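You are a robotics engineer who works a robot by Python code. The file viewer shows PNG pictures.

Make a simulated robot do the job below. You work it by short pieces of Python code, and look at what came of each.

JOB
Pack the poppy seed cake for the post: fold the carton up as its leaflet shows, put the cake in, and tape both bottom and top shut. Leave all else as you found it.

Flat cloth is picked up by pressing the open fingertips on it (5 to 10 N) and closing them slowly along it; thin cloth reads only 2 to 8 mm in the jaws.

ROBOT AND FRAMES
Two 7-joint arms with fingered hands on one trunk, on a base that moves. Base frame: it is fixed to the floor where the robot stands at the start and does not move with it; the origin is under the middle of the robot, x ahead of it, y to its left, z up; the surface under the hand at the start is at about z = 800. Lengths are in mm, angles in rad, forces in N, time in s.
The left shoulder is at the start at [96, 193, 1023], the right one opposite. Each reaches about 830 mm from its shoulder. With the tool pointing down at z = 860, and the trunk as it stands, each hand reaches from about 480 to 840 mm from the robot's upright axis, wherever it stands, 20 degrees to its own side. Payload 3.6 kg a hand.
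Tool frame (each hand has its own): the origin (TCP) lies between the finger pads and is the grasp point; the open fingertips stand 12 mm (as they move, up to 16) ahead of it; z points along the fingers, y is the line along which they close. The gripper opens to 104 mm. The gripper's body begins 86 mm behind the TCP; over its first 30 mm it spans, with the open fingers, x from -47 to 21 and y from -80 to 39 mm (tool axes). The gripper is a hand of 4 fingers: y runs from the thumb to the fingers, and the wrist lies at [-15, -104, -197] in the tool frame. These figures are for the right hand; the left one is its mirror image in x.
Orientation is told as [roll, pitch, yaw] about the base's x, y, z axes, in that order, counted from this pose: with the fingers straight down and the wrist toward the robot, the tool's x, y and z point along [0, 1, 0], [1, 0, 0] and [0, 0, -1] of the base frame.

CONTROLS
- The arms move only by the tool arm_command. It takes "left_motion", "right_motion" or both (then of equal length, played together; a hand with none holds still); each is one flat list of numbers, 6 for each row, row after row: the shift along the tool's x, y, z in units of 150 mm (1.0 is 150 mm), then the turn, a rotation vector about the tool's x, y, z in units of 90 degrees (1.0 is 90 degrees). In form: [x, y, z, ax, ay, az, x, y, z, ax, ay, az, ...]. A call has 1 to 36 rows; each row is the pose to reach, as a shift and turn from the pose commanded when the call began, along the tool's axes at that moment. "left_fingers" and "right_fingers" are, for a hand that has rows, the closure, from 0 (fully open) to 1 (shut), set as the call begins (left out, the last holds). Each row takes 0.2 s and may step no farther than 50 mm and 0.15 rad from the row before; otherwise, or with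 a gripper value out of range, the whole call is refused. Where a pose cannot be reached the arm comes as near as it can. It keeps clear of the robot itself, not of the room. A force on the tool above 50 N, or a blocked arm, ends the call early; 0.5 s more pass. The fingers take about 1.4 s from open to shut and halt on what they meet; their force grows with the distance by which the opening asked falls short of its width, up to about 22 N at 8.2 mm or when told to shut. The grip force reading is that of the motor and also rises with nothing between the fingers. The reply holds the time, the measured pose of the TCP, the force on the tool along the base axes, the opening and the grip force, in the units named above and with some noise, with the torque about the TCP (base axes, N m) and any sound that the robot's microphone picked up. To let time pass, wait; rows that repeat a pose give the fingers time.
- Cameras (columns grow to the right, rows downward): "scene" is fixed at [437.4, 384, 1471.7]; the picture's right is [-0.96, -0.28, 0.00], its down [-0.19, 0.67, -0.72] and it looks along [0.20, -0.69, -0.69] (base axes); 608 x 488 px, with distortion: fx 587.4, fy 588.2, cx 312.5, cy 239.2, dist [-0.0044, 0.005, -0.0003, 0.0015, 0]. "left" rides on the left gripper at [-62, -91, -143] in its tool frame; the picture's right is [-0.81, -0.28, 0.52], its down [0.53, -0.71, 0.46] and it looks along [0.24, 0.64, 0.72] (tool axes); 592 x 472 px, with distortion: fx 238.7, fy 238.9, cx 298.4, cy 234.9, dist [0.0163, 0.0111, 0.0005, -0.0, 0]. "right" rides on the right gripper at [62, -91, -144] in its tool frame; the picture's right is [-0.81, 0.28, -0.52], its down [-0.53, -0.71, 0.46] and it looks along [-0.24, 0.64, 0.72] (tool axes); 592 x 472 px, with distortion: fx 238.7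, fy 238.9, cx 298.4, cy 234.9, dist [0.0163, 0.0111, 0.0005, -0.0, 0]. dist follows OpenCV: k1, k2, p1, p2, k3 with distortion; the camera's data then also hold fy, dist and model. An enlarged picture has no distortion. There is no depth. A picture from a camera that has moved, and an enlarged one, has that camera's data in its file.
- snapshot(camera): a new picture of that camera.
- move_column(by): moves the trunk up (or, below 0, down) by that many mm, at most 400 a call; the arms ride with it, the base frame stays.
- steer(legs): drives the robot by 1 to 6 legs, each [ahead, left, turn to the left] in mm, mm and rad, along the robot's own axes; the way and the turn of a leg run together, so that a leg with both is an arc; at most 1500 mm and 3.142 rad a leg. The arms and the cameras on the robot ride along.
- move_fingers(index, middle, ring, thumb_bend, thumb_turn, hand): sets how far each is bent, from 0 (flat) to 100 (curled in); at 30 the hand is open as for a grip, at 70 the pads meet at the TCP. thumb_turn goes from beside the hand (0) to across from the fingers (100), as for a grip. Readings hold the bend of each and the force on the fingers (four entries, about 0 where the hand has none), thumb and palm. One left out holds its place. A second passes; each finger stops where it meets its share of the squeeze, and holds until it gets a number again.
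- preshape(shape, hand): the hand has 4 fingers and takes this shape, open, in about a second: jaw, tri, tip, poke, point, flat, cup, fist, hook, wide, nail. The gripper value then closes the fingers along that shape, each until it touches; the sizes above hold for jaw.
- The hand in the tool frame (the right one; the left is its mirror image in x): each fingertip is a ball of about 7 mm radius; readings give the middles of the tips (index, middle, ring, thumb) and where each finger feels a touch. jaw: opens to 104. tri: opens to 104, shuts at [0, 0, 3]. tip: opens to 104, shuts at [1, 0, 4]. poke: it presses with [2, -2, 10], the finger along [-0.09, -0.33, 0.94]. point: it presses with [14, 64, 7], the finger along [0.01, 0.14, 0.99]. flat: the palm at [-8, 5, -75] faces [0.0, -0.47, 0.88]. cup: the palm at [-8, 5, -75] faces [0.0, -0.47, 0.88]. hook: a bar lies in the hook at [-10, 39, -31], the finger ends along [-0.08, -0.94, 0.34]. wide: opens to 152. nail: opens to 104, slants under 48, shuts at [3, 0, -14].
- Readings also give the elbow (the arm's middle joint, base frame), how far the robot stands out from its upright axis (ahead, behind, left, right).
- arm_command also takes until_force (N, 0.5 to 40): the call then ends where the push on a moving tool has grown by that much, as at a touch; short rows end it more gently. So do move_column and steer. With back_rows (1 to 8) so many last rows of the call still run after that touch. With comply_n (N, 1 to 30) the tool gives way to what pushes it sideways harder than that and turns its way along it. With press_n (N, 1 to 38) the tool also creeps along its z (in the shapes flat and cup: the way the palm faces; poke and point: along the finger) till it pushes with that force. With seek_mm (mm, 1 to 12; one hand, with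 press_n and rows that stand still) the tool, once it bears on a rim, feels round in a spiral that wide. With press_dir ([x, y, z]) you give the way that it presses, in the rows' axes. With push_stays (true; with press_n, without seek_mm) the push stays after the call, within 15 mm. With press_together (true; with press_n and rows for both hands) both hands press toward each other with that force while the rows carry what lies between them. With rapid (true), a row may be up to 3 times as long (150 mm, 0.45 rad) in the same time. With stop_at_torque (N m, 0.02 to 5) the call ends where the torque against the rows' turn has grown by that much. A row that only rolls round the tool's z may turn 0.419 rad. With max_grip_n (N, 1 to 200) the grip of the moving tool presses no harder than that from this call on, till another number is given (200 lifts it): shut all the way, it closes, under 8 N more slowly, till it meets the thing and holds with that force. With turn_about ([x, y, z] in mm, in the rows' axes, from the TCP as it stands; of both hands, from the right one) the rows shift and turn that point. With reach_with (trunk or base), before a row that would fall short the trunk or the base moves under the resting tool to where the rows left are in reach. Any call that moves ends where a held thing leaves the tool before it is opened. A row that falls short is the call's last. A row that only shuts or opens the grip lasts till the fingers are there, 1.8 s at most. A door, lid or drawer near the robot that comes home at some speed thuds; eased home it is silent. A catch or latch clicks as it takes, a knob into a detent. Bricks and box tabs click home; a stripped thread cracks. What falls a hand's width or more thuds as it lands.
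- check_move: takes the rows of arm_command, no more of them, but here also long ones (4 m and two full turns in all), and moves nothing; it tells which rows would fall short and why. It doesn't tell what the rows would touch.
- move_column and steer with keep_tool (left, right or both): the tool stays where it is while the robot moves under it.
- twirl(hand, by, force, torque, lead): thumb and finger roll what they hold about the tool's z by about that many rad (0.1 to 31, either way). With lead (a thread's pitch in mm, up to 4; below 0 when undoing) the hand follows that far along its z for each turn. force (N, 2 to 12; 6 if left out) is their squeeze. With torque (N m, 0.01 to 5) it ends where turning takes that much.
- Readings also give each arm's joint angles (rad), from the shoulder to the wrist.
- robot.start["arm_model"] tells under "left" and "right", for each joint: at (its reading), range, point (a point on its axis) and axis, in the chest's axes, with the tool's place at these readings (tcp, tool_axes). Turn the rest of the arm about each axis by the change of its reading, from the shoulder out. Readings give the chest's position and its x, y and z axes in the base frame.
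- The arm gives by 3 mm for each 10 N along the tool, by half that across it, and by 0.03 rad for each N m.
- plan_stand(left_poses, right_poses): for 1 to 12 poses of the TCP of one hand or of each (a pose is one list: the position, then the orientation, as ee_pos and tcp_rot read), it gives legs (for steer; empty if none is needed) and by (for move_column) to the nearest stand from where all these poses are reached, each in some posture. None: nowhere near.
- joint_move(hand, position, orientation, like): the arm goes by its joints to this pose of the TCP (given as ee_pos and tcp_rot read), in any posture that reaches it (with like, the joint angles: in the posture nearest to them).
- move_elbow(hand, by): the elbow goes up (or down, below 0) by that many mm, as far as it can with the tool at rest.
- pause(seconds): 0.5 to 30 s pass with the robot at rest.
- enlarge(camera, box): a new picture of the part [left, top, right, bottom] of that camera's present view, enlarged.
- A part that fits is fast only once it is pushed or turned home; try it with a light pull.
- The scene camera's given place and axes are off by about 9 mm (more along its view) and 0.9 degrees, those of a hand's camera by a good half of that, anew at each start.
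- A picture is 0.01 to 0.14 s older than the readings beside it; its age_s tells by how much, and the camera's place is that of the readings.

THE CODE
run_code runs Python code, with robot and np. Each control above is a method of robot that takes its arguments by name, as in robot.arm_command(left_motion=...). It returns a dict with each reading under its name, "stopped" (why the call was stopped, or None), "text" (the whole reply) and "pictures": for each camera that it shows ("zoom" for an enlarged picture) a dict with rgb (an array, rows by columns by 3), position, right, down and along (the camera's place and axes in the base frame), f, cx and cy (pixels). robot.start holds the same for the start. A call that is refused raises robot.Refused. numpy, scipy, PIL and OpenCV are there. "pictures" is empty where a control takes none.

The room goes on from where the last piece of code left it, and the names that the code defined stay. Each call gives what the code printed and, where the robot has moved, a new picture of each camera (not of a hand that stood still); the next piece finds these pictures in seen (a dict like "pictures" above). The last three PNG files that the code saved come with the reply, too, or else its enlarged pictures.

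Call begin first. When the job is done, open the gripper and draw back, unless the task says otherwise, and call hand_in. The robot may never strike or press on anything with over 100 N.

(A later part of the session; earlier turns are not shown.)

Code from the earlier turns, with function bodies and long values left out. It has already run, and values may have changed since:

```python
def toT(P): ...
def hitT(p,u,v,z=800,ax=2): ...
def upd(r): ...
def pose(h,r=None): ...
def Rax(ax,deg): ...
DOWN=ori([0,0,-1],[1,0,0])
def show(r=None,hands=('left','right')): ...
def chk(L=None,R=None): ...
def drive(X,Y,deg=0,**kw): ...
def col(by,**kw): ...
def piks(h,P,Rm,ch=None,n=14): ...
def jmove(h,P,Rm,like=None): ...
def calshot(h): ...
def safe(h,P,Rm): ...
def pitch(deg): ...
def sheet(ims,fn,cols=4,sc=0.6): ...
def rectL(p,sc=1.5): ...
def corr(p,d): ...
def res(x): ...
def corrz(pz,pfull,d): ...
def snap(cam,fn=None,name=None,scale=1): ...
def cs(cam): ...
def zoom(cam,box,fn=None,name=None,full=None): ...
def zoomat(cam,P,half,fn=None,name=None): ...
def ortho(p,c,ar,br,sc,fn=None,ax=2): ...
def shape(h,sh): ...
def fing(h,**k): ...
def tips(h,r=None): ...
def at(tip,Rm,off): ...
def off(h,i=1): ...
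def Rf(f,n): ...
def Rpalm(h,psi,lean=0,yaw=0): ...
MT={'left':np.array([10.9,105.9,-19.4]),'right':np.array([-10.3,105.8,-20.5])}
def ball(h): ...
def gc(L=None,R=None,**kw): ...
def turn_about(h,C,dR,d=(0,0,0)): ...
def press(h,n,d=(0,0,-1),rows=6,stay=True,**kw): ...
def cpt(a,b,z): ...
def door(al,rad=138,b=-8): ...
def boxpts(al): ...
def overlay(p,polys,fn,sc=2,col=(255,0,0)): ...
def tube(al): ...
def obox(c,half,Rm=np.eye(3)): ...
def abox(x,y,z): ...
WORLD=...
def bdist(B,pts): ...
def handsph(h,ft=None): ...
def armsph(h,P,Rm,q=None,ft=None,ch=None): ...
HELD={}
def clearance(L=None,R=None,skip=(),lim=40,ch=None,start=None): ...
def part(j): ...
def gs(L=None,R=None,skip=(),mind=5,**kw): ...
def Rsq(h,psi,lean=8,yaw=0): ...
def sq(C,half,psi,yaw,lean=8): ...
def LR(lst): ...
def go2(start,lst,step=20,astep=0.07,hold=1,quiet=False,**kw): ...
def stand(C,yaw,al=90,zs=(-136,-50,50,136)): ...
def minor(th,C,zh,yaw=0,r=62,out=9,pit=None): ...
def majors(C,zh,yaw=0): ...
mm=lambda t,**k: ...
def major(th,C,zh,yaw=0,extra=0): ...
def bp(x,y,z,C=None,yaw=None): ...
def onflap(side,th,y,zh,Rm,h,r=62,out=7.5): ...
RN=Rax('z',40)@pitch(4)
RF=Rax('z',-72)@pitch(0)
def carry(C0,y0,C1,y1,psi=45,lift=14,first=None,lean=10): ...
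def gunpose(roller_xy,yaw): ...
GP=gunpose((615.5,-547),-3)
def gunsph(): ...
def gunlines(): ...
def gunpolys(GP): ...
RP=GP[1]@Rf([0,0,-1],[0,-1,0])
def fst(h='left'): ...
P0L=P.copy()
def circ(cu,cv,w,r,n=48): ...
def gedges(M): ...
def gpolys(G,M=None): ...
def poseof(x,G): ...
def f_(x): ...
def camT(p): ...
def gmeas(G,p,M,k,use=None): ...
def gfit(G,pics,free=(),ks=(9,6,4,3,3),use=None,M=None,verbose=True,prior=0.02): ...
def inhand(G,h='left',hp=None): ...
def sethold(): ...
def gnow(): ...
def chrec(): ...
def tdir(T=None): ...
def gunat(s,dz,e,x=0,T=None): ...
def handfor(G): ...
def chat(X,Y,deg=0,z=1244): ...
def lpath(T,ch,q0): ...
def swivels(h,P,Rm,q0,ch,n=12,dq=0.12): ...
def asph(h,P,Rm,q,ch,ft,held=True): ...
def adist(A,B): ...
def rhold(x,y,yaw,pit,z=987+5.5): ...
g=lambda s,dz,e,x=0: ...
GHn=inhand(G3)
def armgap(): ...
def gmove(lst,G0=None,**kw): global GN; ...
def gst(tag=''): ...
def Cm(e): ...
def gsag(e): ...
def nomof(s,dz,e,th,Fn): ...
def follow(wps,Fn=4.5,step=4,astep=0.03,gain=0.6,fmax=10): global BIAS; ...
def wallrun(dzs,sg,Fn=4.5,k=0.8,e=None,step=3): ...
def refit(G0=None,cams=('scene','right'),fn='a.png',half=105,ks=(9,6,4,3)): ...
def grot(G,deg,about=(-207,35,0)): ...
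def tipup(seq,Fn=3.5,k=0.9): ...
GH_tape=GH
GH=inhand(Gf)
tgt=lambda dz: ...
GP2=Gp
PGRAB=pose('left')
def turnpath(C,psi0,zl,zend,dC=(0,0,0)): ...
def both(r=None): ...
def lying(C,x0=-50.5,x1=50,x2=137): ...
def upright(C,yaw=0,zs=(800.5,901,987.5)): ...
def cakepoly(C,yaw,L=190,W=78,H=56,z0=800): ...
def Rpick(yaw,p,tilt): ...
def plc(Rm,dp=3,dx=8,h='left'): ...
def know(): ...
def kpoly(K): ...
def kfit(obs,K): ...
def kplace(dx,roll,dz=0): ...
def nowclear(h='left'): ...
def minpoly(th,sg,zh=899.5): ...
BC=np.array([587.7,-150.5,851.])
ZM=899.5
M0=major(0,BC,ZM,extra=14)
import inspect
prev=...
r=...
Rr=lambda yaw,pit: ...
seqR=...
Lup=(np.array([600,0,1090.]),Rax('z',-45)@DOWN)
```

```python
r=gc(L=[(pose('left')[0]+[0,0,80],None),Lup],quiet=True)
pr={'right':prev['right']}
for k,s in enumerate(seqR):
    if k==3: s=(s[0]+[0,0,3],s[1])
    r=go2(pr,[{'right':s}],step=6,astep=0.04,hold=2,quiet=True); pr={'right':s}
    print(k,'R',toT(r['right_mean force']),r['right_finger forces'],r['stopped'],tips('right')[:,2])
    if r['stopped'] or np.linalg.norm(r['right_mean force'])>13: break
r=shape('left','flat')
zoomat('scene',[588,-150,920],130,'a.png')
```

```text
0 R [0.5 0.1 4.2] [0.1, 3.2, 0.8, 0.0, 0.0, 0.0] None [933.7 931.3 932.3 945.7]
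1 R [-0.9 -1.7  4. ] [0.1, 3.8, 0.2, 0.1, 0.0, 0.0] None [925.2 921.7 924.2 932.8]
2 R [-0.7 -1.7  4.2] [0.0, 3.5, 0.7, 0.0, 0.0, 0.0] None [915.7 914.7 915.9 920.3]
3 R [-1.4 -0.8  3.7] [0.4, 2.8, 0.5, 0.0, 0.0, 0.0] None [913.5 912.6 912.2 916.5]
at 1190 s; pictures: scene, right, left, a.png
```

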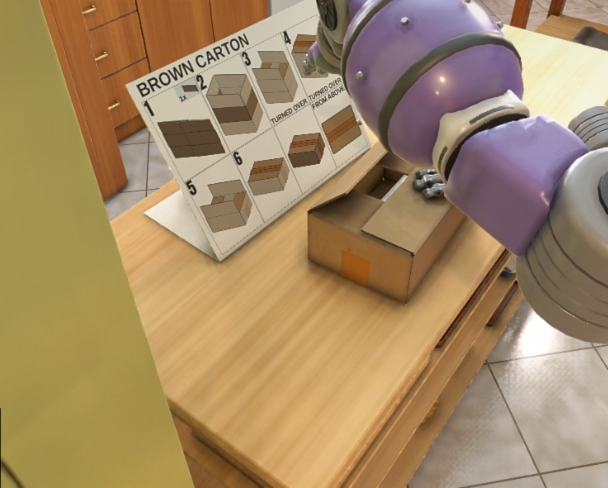

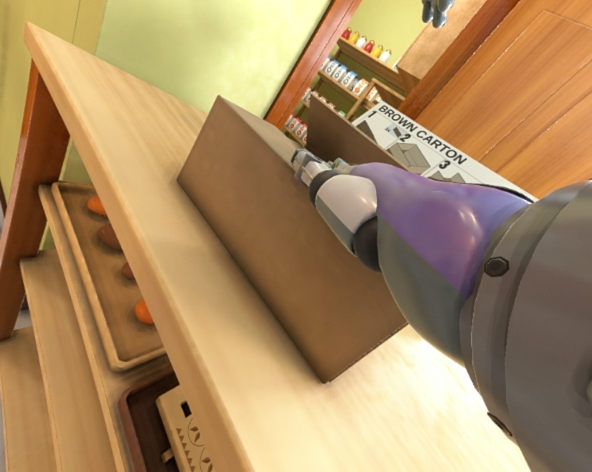

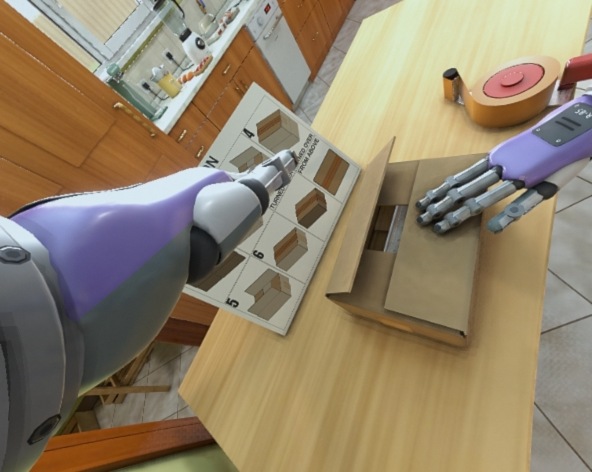

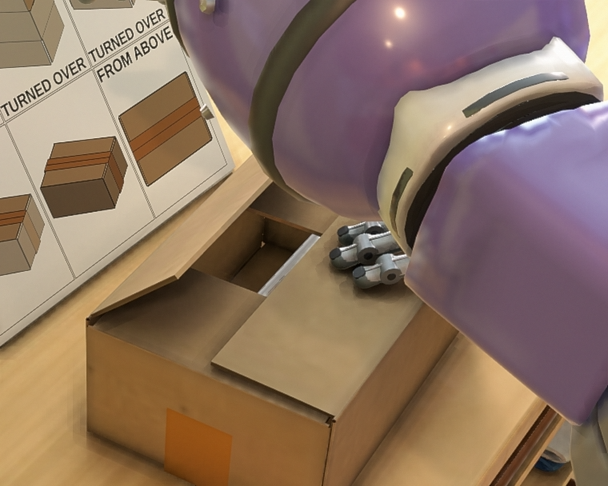

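```python
for k in range(5):
    s=(pr['right'][0]+[0,0,-2.5],pr['right'][1])
    r=go2(pr,[{'right':s}],step=6,hold=2,quiet=True); pr={'right':s}
    print(k,'R',toT(r['right_mean force']),r['right_finger forces'],r['stopped'],tips('right')[:,2])
    if r['stopped'] or r['right_mean force'][2]>8.5: break
print(RN,RF)
RL=lambda yaw,pit: Rax('z',yaw)@Rax('y',pit)@Rf([1,0,0],[0,0,-1])
for yaw in (-72,):
    seqL=[onflap(1,t,15,ZM,RL(yaw,4),'left',out=o) for t,o in ((40,40),(40,14),(50,9),(60,8),(70,7.5),(80,7.5),(88,7.5))]
    print([s[0] for s in seqL])
    clearance(L=[(seqL[0][0]+[0,0,50],seqL[0][1])]+seqL,skip=('majN','majF','carton'))
    chk(L=[(seqL[0][0]+[0,0,50],seqL[0][1])]+seqL);
```

```text
0 R [-0.9 -0.6  5.2] [0.1, 3.6, 2.6, 0.0, 0.0, 0.1] None [913.8 910.4 909.9 916.3]
1 R [-0.2 -0.3  5.7] [2.3, 3.2, 0.1, 0.0, 0.0, 0.0] None [909.9 908.7 910.7 912.1]
2 R [-0.  -0.3  9.7] [2.6, 4.3, 1.4, 0.1, 0.1, 0.1] None [908.7 908.9 910.2 913.4]
[[-0.6  0.8  0.1]
 [ 0.8  0.6  0. ]
 [ 0.   0.1 -1. ]] [[ 1.   0.3  0. ]
 [ 0.3 -1.   0. ]
 [ 0.   0.  -1. ]]
[array([625.7, -54.4, 911.9]), array([605.8, -54.4, 895.2]), array([593.2, -54.4, 885.4]), array([585.2, -54.4, 876.6]), array([579.2, -54.4, 866.9]), array([575.1, -54.4, 856.8]), array([573.2, -54.4, 848.3])]
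clear: {('both', 'arms'): (21, 8, 'finger/finger')}
every row is in reach
left fingertips at the last pose, as now bent (base frame): [[506.0, -325.0, 907.0], [529.0, -337.0, 906.0], [551.0, -329.0, 908.0], [479.0, -278.0, 912.0]]
at 1193 s; pictures: scene, right
```

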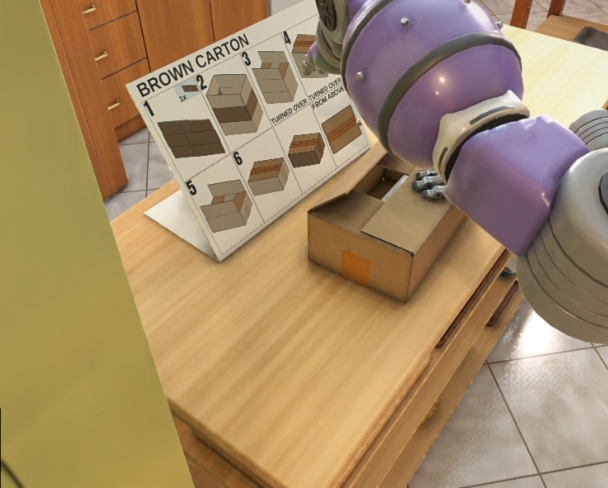

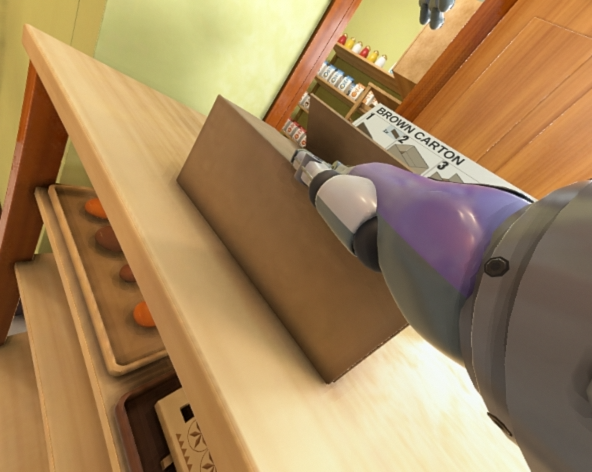

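```python
def edgeL(t,dz=8,yaw=-72):
    tt=np.radians(t);Rm=RL(yaw,4);return (at(bp(85-85*np.sin(tt)+24,15,ZM+85*np.cos(tt)+dz),Rm,MT['left']),Rm)
s0=edgeL(36,22)
r=gs(L=[(s0[0]+[0,0,45],s0[1]),s0],skip=('majN','majF','carton'),step=25,hold=1)
pl={'left':s0}
for t,dz in ((42,12),(48,9),(55,9),(62,9),(70,9),(78,9),(86,9)):
    s=edgeL(t,dz)
    r=go2(pl,[{'left':s}],step=5,hold=2,quiet=True); pl={'left':s}
    print(t,'L',toT(r['left_mean force']),r['left_finger forces'],r['stopped'],tips('left')[:,2],'R',toT(r['right_force']))
    if r['stopped'] or np.linalg.norm(r['left_mean force'])>10: break
zoomat('scene',[588,-150,920],130,'a.png')
```

```text
clear: all > 40
L P [609.8 -52.  925.4] z [ 12. -39. -91.] y [ 28. -87.  41.] F [-0.6 -0.2  1. ] gap 0.1 g 0.1 ff [0.0, 0.1, 0.1, 0.0, 0.1, 0.0] elb [ 285.  152. 1095.]
  off target left 4.7 mm 0.2 deg
42 L [0.4 0.3 0.6] [0.5, 0.0, 0.0, 0.1, 0.1, 0.0] None [969.  972.9 973.1 977.3] R [0.2 0.2 9.5]
48 L [-0.6  0.1  0.6] [1.3, 0.1, 0.1, 0.0, 0.1, 0.1] None [964.9 963.6 963.8 967.8] R [0.7 0.1 9.6]
55 L [ 1.3 -0.2  0.7] [0.0, 1.1, 0.0, 0.1, 0.0, 0.1] None [957.7 957.4 956.4 960.7] R [0.2 0.3 9.6]
62 L [ 0.8 -0.   1.9] [0.1, 2.1, 0.1, 0.0, 0.0, 0.1] None [948.6 950.1 948.4 952.4] R [ 0.1 -1.2  8.6]
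70 L [0.3 0.4 3.6] [0.2, 3.6, 0.0, 0.0, 0.0, 0.0] None [938.3 939.8 938.4 942.1] R [-0.3 -0.4  7.8]
78 L [ 0.  -0.8  4.4] [0.0, 4.2, 0.1, 0.0, 0.0, 0.0] None [926.6 928.  926.9 930.4] R [-0.6 -0.5  9.4]
86 L [-1.5 -0.9  4.3] [0.2, 4.1, 0.1, 0.1, 0.1, 0.0] None [914.8 915.3 915.1 918.4] R [ 0.  -0.1  9.4]
at 1206 s; pictures: scene, right, left, a.png
```

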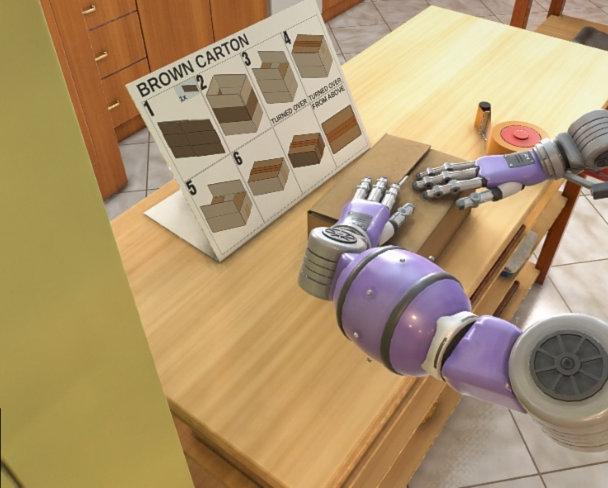

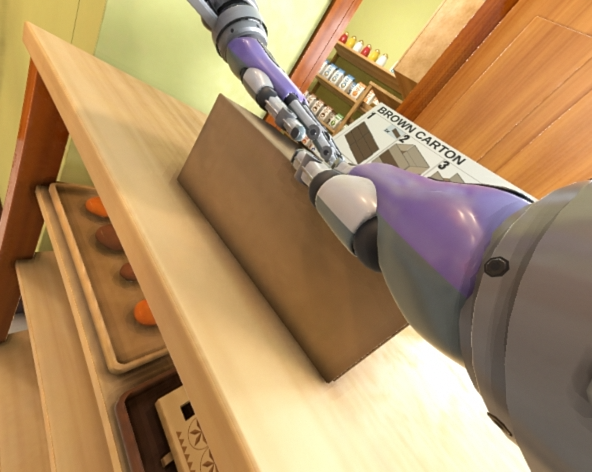

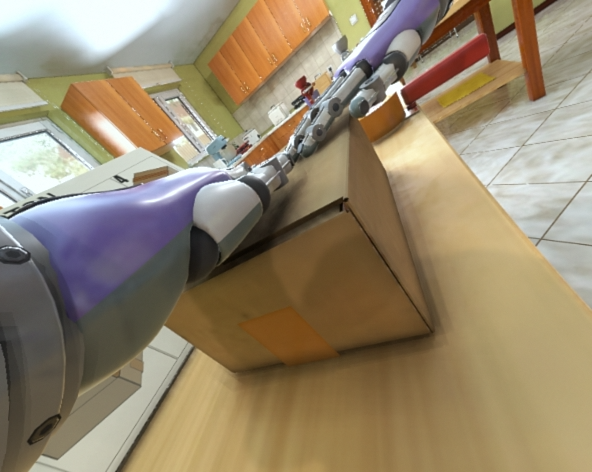

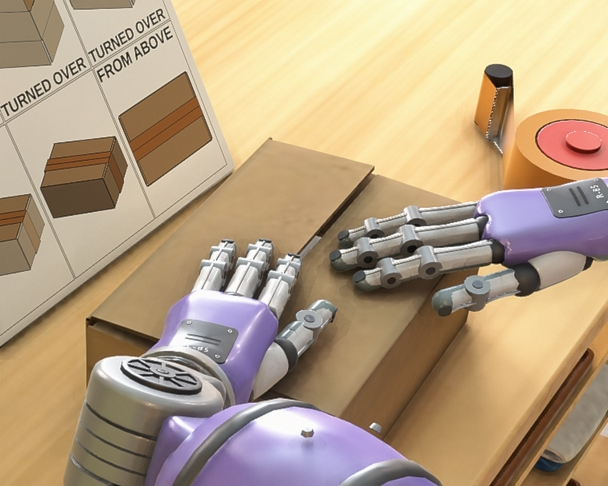

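```python
for k in range(6):
    s=(pl['left'][0]+[0,0,-2.5],pl['left'][1])
    r=go2(pl,[{'left':s}],step=6,hold=2,quiet=True); pl={'left':s}
    print(k,'L',toT(r['left_mean force']),r['left_finger forces'],r['stopped'],tips('left')[:,2],'R',toT(r['right_force']))
    if r['stopped'] or r['left_mean force'][2]>9: break
r=upd(robot.pause(seconds=20)); print(toT(r['left_mean force']),toT(r['right_mean force']),tips('left')[:,2],tips('right')[:,2])
zoomat('scene',[588,-150,920],110,'a.png')
```

```text
0 L [-2.  -0.9  4. ] [0.1, 3.7, 0.1, 0.0, 0.0, 0.1] None [912.8 913.3 913.2 916.5] R [-0.8  1.   9.3]
1 L [-1.8 -0.8  3.7] [0.3, 3.7, 0.1, 0.0, 0.1, 0.1] None [910.8 908.4 911.8 913.4] R [-0.4 -0.1  7.6]
2 L [-2.  -1.   5.1] [0.7, 4.0, 0.2, 0.1, 0.1, 0.0] None [910.1 910.2 910.9 912.3] R [1.2 0.4 8.5]
3 L [-1.4 -0.9  6.7] [1.7, 4.3, 0.8, 0.0, 0.0, 0.0] None [908.6 908.3 909.6 910.6] R [ 0.2 -0.2  9.1]
4 L [-0.6 -0.9  9.3] [3.0, 4.8, 1.3, 0.0, 0.0, 0.0] None [909.8 908.8 910.4 912. ] R [0.4 1.  8.4]
[-0.6 -0.4  9.5] [-0.3 -0.4  8.5] [910.6 910.2 916.9 913.3] [909.7 910.3 910.  913.1]
at 1232 s; pictures: scene, left, a.png
```

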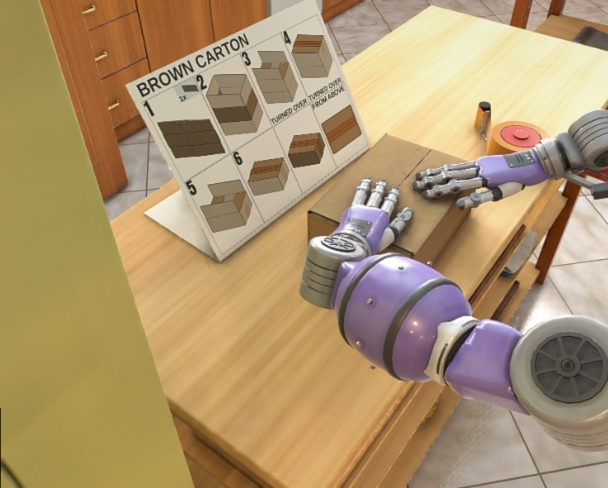

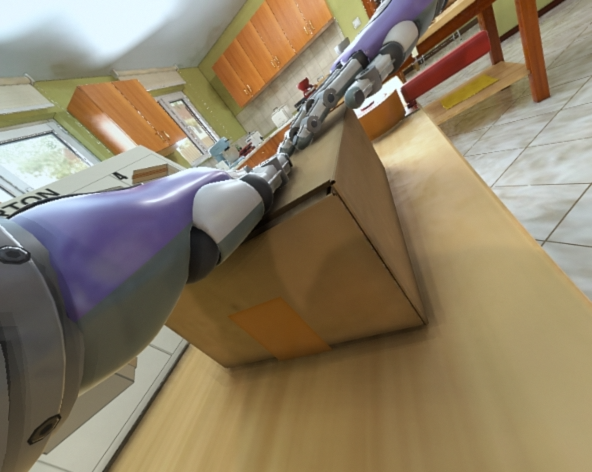

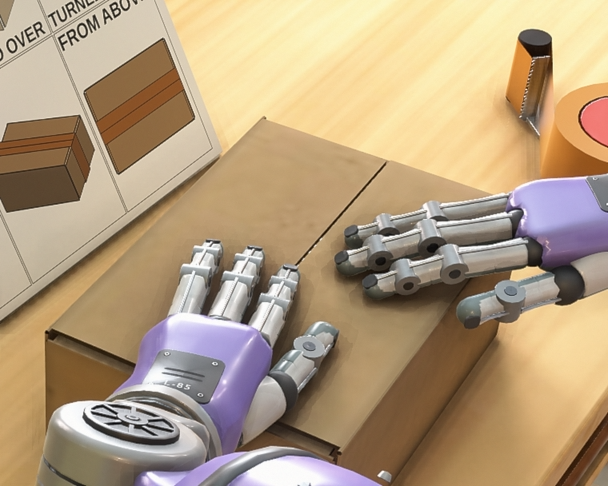

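```python
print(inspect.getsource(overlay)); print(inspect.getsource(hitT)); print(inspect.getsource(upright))
pz=zoomat('scene',[588,-150,920],110,name='closed')
for uv in [(264,117),(386,161),(50,331),(338,455),(298,264)]:
    print(uv,hitT(pz,uv,903.5) if True else '')
```

```text
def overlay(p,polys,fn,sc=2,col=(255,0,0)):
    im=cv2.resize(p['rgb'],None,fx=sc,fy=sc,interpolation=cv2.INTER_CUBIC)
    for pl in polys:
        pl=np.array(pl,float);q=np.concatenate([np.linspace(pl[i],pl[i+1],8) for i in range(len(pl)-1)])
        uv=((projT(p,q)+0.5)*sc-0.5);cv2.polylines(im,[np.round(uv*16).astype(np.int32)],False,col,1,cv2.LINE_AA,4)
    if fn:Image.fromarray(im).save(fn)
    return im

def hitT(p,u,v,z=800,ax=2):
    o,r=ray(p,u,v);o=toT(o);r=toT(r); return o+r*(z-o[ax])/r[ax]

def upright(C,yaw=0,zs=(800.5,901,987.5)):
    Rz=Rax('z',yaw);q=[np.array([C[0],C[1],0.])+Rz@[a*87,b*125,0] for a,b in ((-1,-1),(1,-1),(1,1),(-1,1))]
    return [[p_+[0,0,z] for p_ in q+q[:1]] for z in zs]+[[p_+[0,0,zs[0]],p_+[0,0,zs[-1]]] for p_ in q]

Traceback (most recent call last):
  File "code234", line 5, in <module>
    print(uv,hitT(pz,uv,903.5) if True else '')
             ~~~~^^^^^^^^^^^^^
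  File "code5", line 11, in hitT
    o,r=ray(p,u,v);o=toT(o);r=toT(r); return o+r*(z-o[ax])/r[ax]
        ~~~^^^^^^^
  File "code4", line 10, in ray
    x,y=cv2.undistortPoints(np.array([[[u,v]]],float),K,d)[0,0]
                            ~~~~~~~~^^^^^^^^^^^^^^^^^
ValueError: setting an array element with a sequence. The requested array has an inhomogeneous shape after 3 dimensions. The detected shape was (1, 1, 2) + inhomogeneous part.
at 1232 s; pictures: 1292_zoom.png
```

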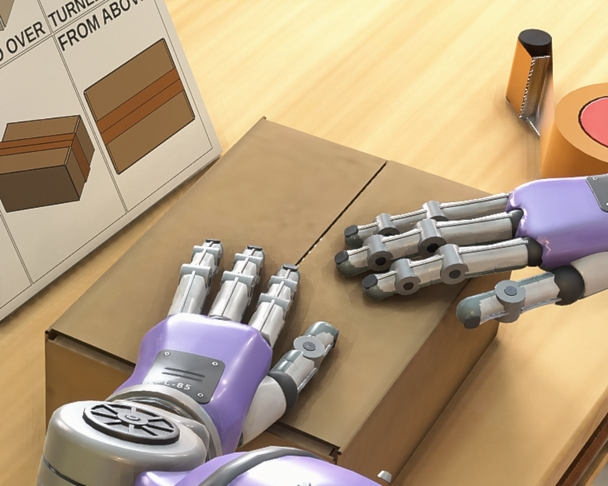

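```python
for uv in [(264,117),(386,161),(50,331),(338,449),(298,264)]:
    print(uv,hitT(pz,*uv,903.5))
# release along the arcs
r=go2({'left':pl['left'],'right':pr['right']},[{'left':(pl['left'][0]+[2,0,22],pl['left'][1]),'right':(pr['right'][0]+[-2,0,22],pr['right'][1])},{'left':(pl['left'][0]+[8,0,70],pl['left'][1]),'right':(pr['right'][0]+[-8,0,70],pr['right'][1])}],step=8,hold=1)
r=gs(L=[(pose('left')[0]+[-40,90,90],None)],R=[(pose('right')[0]+[-20,-90,90],None)],skip=('majN','majF'))
zoomat('scene',[588,-150,920],110,'a.png')
```

```text
(264, 117) [ 683.4 -270.2  903.5]
(386, 161) [ 597.9 -271.9  903.5]
(50, 331) [670.9 -22.1 903.5]
(338, 449) [500.4 -33.1 903.5]
(298, 264) [ 591.  -151.6  903.5]
L P [585.5 -50.9 908.8] z [ 12. -39. -91.] y [ 28. -87.  41.] F [0.3 0.1 0.6] gap 0.2 g 0.0 ff [0.0, 0.1, 0.1, 0.1, 0.1, 0.0] elb [ 265.  186. 1083.]
R P [ 483.  -210.3  911.1] z [ 31.  26. -91.] y [70. 59. 40.] F [-0.2  0.   0.2] gap 0.0 g 0.1 ff [0.1, 0.1, 0.0, 0.0, 0.0, 0.0] elb [ 164. -548. 1018.]
clear: all > 40
L P [544.5  35.5 997.6] z [ 13. -38. -91.] y [ 28. -87.  40.] F [ 0.1  0.6 -0.5] gap 0.2 g 0.1 ff [0.0, 0.0, 0.0, 0.0, 0.1, 0.1] elb [ 221.  263. 1125.]
R P [ 461.9 -299.7  998.5] z [ 31.  26. -91.] y [70. 59. 40.] F [-0.2 -0.5  0. ] gap 0.0 g 0.0 ff [0.0, 0.1, 0.0, 0.1, 0.1, 0.0] elb [ 124. -621. 1104.]
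at 1236 s; pictures: scene, right, left, a.png
```

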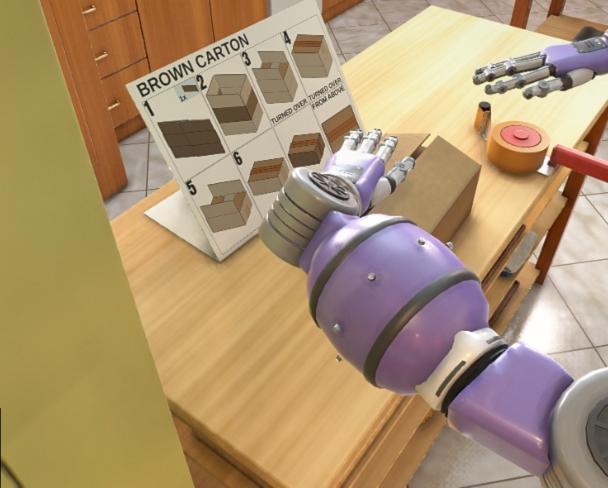

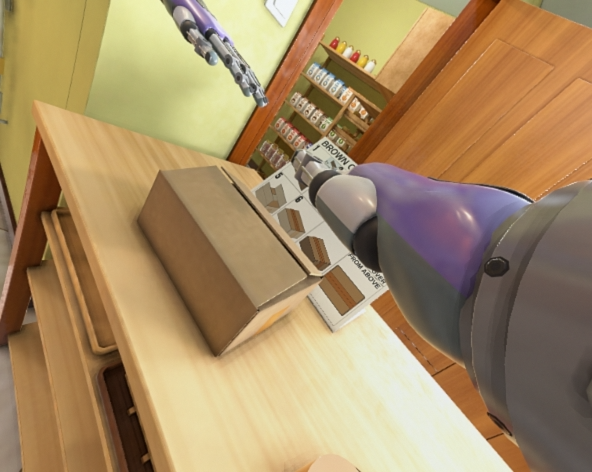

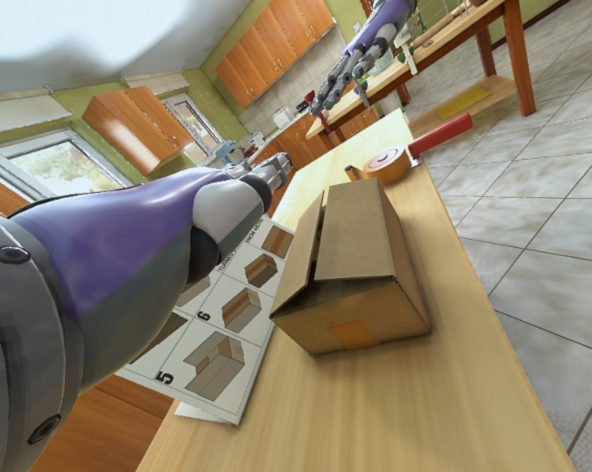

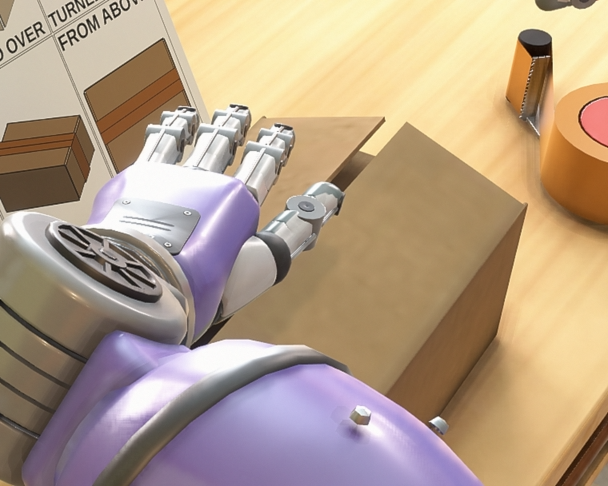

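```python
print(PGRAB, GP2, HELD.keys()); print({k:v for k,v in WORLD.items()})
BC=np.array([591.7,-151.5]);BY=2.9
WORLD.pop('majN');WORLD.pop('majF')
WORLD['carton']=obox([BC[0],BC[1],866],(88,126,66),Rax('z',BY))
shape('left','jaw');shape('right','jaw')
r=gs(L=[(np.array([470,-20,1060.]),Rax('z',-40)@DOWN)],R=[(np.array([446,-418,1080.]),Rax('z',45)@DOWN)])
r=drive(-67,-591,0); show()
```

```text
(array([ 404.9, -557.3,  792.6]), array([[-1. ,  0.2,  0.1],
       [ 0. ,  0.5, -0.8],
       [-0.2, -0.8, -0.5]])) (array([ 610. , -544.3,  830. ]), array([[ 1.,  0.,  0.],
       [-0.,  1.,  0.],
       [-0., -0.,  1.]])) dict_keys([])
{'table': (array([ 730., -355.,  400.]), array([300., 645., 400.]), array([[1., 0., 0.],
       [0., 1., 0.],
       [0., 0., 1.]])), 'wall': (array([1267.5, 1180. , 1250. ]), array([ 732.5,  820. , 1250. ]), array([[1., 0., 0.],
       [0., 1., 0.],
       [0., 0., 1.]])), 'leaflet': (array([ 849.1, -147.4,  930. ]), array([  3., 208., 152.]), array([[ 0.9,  0.1,  0.5],
       [-0.1,  1. , -0. ],
       [-0.5,  0. ,  0.9]])), 'gunroll': (array([ 527. , -495.8,  830. ]), array([100.,  72.,  29.]), array([[ 1.,  0.,  0.],
       [-0.,  1.,  0.],
       [-0., -0.,  1.]])), 'gunhandle': (array([ 381.7, -499.8,  830.1]), array([66., 11., 15.]), array([[ 1.,  0.,  0.],
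       [-0.,  1.,  0.],
       [-0., -0.,  1.]])), 'carton': (array([ 587.7, -150.5,  851. ]), array([ 87.5, 125.5,  51. ]), array([[1., 0., 0.],
       [0., 1., 0.],
       [0., 0., 1.]])), 'majN': (array([ 501.7, -150.5,  944.5]), array([  2., 122.,  45.]), array([[1., 0., 0.],
       [0., 1., 0.],
       [0., 0., 1.]])), 'majF': (array([ 673.7, -150.5,  944.5]), array([  2., 122.,  45.]), array([[1., 0., 0.],
       [0., 1., 0.],
       [0., 0., 1.]]))}
clear: all > 40
L P [ 468.5  -19.5 1061.9] z [   0.    0. -100.] y [ 77. -64.   0.] F [-0.3 -0.5 -0.4] gap 97.3 g 0.0 ff [0.0, 0.0, 0.1, 0.0, 0.0, 0.0] elb [ 219.  276. 1206.]
R P [ 448.8 -416.3 1081.3] z [   0.    0. -100.] y [71. 71.  0.] F [-0.3  0.4 -0.7] gap 103.0 g 0.0 ff [0.0, 0.0, 0.1, 0.0, 0.0, 0.0] elb [ 148. -621. 1159.]
base T [ -69.9 -595.6] heading rel -0.7 chest [ -24.3 -596.  1207.4] trunk [-430.0, 106.0] out [598.0, 260.0, 496.0, 545.0]
L P [ 453.9 -472.8 1062.8] z [   0.    0. -100.] y [ 76. -65.   0.] F [-0.4  0.1  0.4] gap 97.3 g 0.0 ff [0.0, 0.1, 0.0, 0.0, 0.0, 0.1] elb [ 207. -174. 1204.]
R P [ 428.5 -867.9 1080.7] z [   0.    0. -100.] y [71. 70.  0.] F [-0.7  0.1  0.4] gap 103.0 g 0.0 ff [0.0, 0.0, 0.1, 0.1, 0.0, 0.1] elb [  125. -1071.  1158.]
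at 1245 s; pictures: scene, right, left
```

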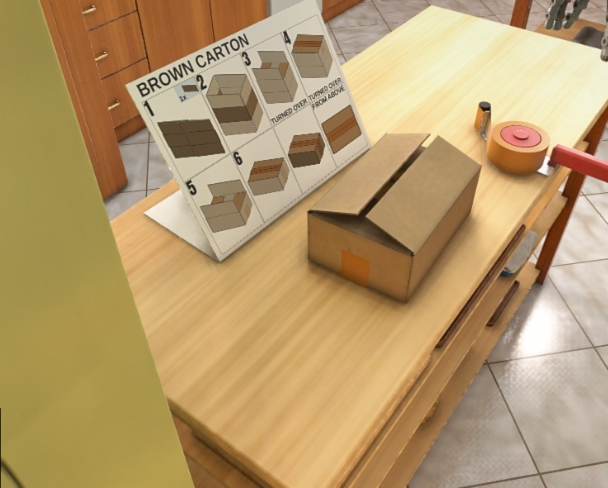

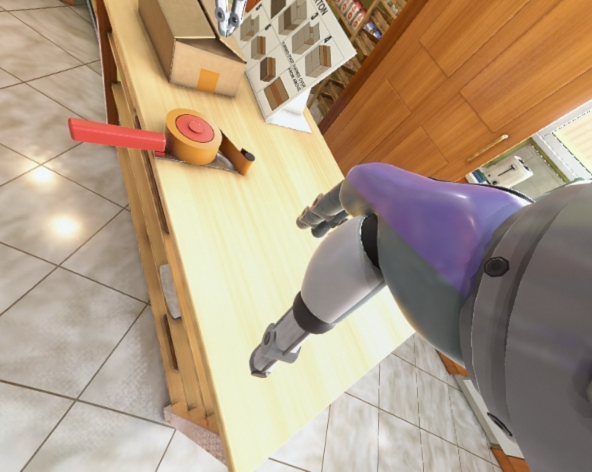

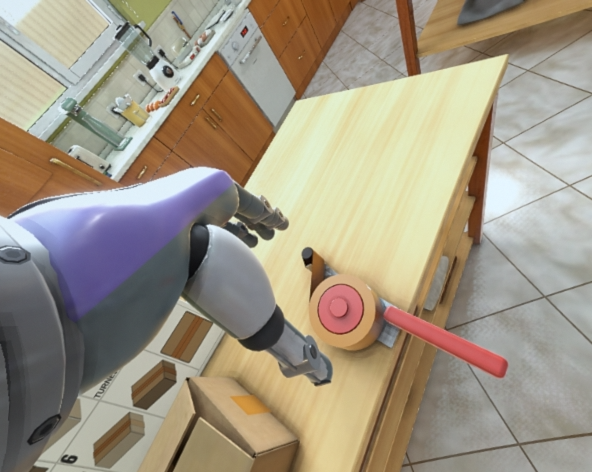

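```python
import linecache
ks=[k for k in linecache.cache if k.startswith('code')]
ks.sort(key=lambda k:int(k[4:]) if k[4:].isdigit() else -1)
print(len(ks),ks[:3],ks[-3:])
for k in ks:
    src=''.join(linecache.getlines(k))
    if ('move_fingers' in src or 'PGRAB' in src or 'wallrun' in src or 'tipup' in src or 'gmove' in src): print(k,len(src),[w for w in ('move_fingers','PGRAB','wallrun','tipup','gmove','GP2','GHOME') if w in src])
G,_=gfit(GP2,[zoomat(c,GP2[0]+[-120,30,0],110) for c in ('scene','right','left')],ks=(9,6,4,3))
print(G,GP2)
```

```text
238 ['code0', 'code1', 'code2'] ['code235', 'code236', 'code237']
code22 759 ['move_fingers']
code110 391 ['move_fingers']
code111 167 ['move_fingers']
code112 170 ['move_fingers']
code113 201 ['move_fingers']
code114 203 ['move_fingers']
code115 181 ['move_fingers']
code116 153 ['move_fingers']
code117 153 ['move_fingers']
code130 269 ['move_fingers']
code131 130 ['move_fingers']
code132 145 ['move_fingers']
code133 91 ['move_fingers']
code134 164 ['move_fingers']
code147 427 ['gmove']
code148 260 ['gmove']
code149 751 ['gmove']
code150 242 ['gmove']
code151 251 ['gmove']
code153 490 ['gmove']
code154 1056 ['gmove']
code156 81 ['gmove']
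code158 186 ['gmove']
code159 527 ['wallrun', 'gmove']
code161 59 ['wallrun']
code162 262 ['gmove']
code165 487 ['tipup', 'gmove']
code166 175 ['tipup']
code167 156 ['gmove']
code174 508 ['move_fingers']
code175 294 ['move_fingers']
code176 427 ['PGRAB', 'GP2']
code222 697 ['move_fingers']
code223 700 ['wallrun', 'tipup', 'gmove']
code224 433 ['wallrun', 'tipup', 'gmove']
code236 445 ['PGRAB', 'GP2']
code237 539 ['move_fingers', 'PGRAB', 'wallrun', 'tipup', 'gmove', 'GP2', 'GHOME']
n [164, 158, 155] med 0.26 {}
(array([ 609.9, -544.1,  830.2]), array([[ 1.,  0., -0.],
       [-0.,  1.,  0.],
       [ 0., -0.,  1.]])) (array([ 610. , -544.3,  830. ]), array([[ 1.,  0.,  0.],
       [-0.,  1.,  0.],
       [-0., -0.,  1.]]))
at 1247 s; pictures: 1306_zoom.png, 1308_zoom.png, 1310_zoom.png
```

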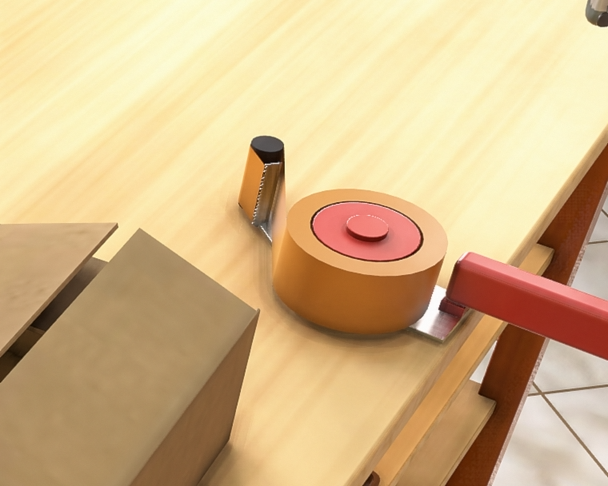

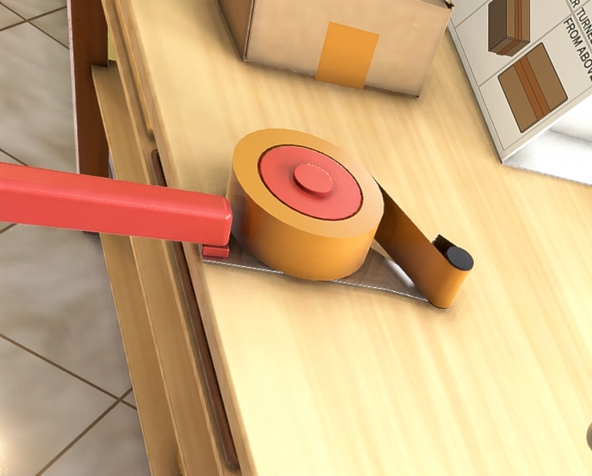

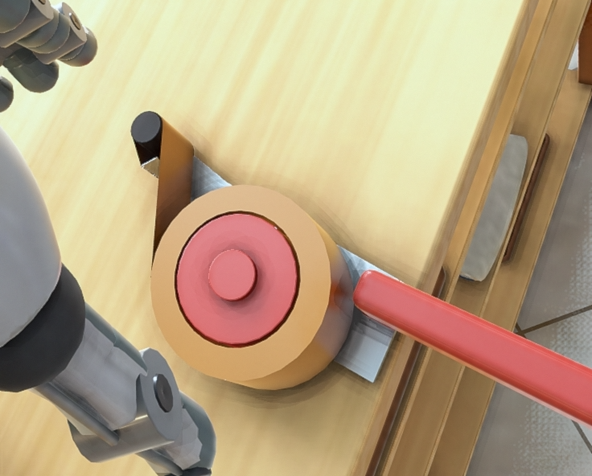

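```python
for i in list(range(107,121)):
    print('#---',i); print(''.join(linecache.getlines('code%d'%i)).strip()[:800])
np.set_printoptions(precision=3,suppress=True)
print(GH,GH_tape,inhand(GP2,hp=PGRAB)); print(GHn)
np.set_printoptions(precision=1,suppress=True)
```

```text
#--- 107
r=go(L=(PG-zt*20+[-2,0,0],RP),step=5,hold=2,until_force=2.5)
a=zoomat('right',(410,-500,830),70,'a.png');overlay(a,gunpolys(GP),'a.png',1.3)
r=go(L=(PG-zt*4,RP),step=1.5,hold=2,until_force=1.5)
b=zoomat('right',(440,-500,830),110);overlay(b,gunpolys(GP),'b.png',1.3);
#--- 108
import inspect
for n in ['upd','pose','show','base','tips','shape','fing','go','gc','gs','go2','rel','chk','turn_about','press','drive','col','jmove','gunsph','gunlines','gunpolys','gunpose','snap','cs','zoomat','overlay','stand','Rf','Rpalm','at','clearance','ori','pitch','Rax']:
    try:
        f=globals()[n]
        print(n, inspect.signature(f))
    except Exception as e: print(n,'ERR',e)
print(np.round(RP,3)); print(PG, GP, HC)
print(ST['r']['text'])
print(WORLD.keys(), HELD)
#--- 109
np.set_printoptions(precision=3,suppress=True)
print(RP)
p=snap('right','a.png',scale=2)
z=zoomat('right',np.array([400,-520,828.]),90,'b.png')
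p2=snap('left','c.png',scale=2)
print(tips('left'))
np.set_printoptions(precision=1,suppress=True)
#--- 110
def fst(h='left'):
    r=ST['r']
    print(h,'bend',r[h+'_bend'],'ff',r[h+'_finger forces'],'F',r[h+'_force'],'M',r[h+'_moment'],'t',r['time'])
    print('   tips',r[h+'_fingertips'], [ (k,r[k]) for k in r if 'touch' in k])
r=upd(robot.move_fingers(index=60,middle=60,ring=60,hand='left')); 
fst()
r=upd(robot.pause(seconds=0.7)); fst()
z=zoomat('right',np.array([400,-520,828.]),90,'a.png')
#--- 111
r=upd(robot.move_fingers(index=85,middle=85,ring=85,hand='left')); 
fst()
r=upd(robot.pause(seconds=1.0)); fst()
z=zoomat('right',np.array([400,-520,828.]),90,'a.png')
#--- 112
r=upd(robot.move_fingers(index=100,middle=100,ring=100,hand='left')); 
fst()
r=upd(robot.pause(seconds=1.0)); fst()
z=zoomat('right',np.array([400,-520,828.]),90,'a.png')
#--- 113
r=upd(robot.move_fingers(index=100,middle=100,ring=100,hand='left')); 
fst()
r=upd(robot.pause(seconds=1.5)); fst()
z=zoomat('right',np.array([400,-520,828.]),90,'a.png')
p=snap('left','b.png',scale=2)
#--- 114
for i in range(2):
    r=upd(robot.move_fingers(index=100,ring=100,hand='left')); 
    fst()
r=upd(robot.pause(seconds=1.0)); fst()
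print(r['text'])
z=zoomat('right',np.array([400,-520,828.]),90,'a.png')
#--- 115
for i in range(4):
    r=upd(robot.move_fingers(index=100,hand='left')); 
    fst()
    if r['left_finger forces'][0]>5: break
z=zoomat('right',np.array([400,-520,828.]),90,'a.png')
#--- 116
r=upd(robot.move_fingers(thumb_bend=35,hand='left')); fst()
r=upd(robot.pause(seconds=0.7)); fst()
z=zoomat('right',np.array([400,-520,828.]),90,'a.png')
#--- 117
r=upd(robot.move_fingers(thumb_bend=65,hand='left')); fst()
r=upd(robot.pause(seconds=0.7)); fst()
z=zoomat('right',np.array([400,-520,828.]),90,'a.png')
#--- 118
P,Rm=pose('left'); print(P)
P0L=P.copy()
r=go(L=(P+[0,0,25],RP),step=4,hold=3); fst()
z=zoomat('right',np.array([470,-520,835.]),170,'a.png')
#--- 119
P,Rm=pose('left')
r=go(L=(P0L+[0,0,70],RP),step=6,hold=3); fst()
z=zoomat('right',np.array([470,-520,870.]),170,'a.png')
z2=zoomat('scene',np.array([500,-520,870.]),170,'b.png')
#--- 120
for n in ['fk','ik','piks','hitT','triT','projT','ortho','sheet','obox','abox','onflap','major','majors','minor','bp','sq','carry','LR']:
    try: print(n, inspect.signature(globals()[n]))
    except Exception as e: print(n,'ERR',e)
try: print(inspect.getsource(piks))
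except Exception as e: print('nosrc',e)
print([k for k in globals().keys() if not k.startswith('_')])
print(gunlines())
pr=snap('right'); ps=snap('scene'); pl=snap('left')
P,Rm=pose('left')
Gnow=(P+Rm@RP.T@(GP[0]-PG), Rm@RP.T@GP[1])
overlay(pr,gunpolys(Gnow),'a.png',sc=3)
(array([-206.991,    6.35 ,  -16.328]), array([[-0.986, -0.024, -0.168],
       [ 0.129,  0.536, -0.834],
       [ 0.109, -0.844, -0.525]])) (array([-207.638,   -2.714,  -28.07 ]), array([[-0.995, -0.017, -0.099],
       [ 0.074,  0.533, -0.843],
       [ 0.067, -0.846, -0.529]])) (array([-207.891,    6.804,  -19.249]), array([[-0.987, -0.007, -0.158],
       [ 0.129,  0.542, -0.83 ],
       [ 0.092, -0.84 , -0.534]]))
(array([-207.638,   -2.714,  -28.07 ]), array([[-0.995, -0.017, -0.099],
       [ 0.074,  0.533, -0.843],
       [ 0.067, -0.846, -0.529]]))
at 1247 s; pictures: none, as the robot has not moved
```

```python
np.set_printoptions(precision=3,suppress=True)
H1st=inhand(GP,hp=(P0L,RP)); print(H1st, H1st[0]+H1st[1]@[-207,35,0])
Hn=inhand(GP2,hp=PGRAB); print(Hn[0]+Hn[1]@[-207,35,0]); print(GH_tape[0]+GH_tape[1]@[-207,35,0])
Rg=GP2[1]@H1st[1].T; Pg=GP2[0]-Rg@H1st[0]; print(Pg,Rg,PGRAB)
np.set_printoptions(precision=1,suppress=True)
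r=upd(robot.move_fingers(index=30,middle=30,ring=30,thumb_bend=5,thumb_turn=100,hand='left')); fst()
r=col(-95); show()
zt=Rg[:,2]
A1=(Pg-zt*95+[-20,0,130],Rg);A2=(Pg-zt*95+[-12,0,0],Rg)
clearance(L=[A1,A2]); chk(L=[A1,A2,(Pg,Rg)]);
```

```text
(array([-209.12 ,  -17.516,  -28.174]), array([[-1.   ,  0.   ,  0.   ],
       [-0.   ,  0.47 , -0.883],
       [ 0.   , -0.883, -0.47 ]])) [ -2.12   -1.071 -59.07 ]
[ -3.758  -0.9   -67.668]
[ -2.286   0.557 -71.592]
[ 400.389 -552.307  801.407] [[-0.999  0.019 -0.037]
 [ 0.041  0.469 -0.882]
 [ 0.    -0.883 -0.47 ]] (array([ 404.925, -557.255,  792.6  ]), array([[-0.987,  0.151,  0.057],
       [ 0.033,  0.536, -0.843],
       [-0.158, -0.83 , -0.534]]))
left bend [30.0, 30.0, 30.0, 12.0, 95.0] ff [0.0, 0.0, 0.0, 0.0, 0.0, 0.0] F [-0.3, 0.2, 0.7] M [-0.01, 0.02, 0.01] t 1250.1
   tips [[-5.8, 59.3, 3.1], [10.6, 60.3, 3.0], [28.6, 60.6, 0.1], [-1.4, -74.4, -4.7]] []
base T [ -70.  -595.8] heading rel -0.7 chest [  -6.7 -597.8 1113.6] trunk [-335.0, 201.0] out [598.0, 277.0, 484.0, 538.0]
L P [ 452.9 -472.7  968.3] z [  -0.    0. -100.] y [ 76. -65.  -0.] F [-0.8  0.  -0.2] gap 119.1 g 0.1 ff [0.1, 0.1, 0.0, 0.0, 0.1, 0.0] elb [ 232. -192. 1028.]
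R P [ 428.1 -869.2  985.9] z [  -0.   -0. -100.] y [71. 70. -0.] F [-0.7  0.8 -0.2] gap 103.0 g 0.1 ff [0.0, 0.0, 0.1, 0.0, 0.2, 0.0] elb [  149. -1059.  1024.]
clear: {('left', 'table'): (20, 2, 'finger'), ('left', 'gunroll'): (19, 2, 'palm'), ('left', 'gunhandle'): (38, 2, 'finger')}
every row is in reach
left fingertips at the last pose, as now bent (base frame): [[200.0, -637.0, 747.0], [184.0, -630.0, 746.0], [170.0, -621.0, 748.0], [175.0, -687.0, 869.0]]
at 1252 s; pictures: scene, right, left
```

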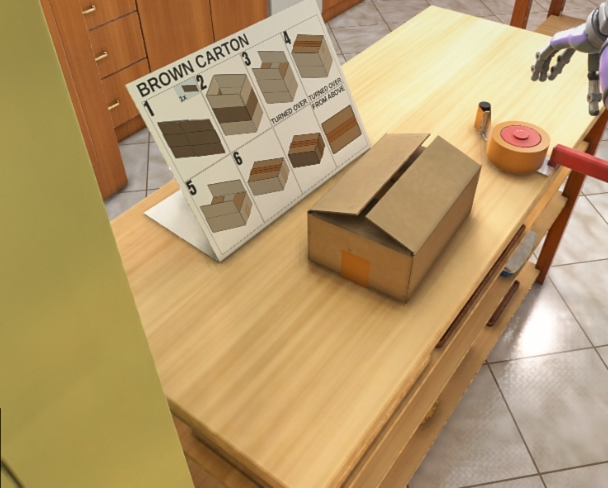

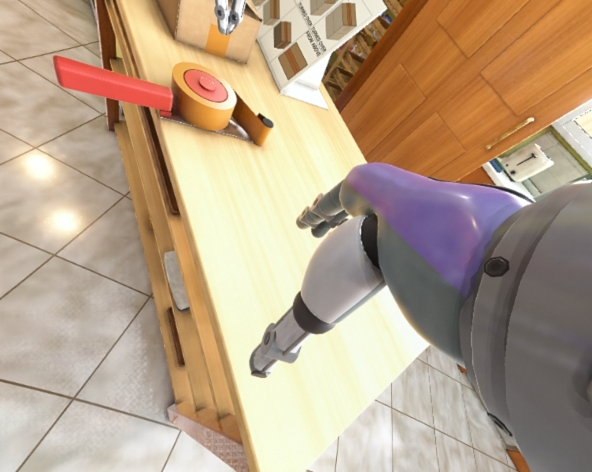

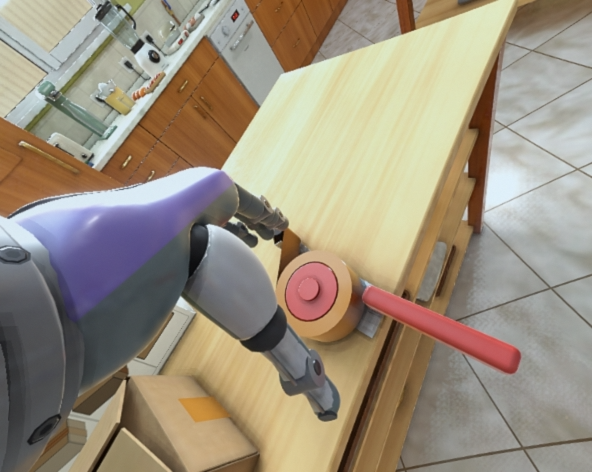

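```python
GH=GH_tape
Pt,Rt=handfor(GP2); zt=Rt[:,2]; print(Pt)
A1=(Pt-zt*100+[-20,0,130],Rt);A2=(Pt-zt*100+[-12,0,0],Rt)
r=gs(L=[A1,A2],R=[(np.array([429,-860,1010.]),None)],step=20,astep=0.1,hold=1)
r=upd(robot.move_fingers(index=30,middle=30,ring=30,thumb_bend=5,thumb_turn=100,hand='left')); fst()
r=gc(L=(Pt-zt*28+[-4,0,0],Rt),step=5,hold=2,until_force=2.5)
z=zoomat('right',np.array([420,-510,828.]),110,'a.png')
```

```text
[ 404.6 -561.8  792.5]
clear: {('left', 'table'): (21, 2, 'finger'), ('left', 'gunroll'): (19, 2, 'finger'), ('left', 'gunhandle'): (34, 2, 'finger')}
L P [ 390.5 -478.5  843.6] z [  3. -85. -53.] y [ 10.  53. -84.] F [-1.2  0.6 -0.2] gap 119.2 g 0.0 ff [0.0, 0.0, 0.0, 0.0, 0.1, 0.1] elb [ 164. -161.  972.]
R P [ 428.7 -860.7 1009.1] z [   1.    0. -100.] y [72. 70.  1.] F [-0.3 -1.1  0.4] gap 103.0 g 0.1 ff [0.1, 0.0, 0.0, 0.0, 0.1, 0.0] elb [  162. -1056.  1032.]
left bend [30.0, 30.0, 30.0, 12.0, 95.0] ff [0.0, 0.0, 0.0, 0.0, 0.0, 0.0] F [-0.5, -0.5, 0.6] M [0.01, -0.01, -0.01] t 1259.3
   tips [[-5.8, 59.3, 3.1], [10.6, 60.3, 3.0], [28.6, 60.6, 0.1], [-2.3, -73.8, -5.5]] []
L P [ 400.5 -538.3  808.5] z [  3. -85. -53.] y [  9.  53. -84.] F [-0.4  0.5  1. ] gap 119.2 g 0.0 ff [0.1, 0.0, 0.0, 0.1, 0.0, 0.1] elb [ 190. -206.  938.]
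at 1263 s; pictures: scene, right, left, a.png
```

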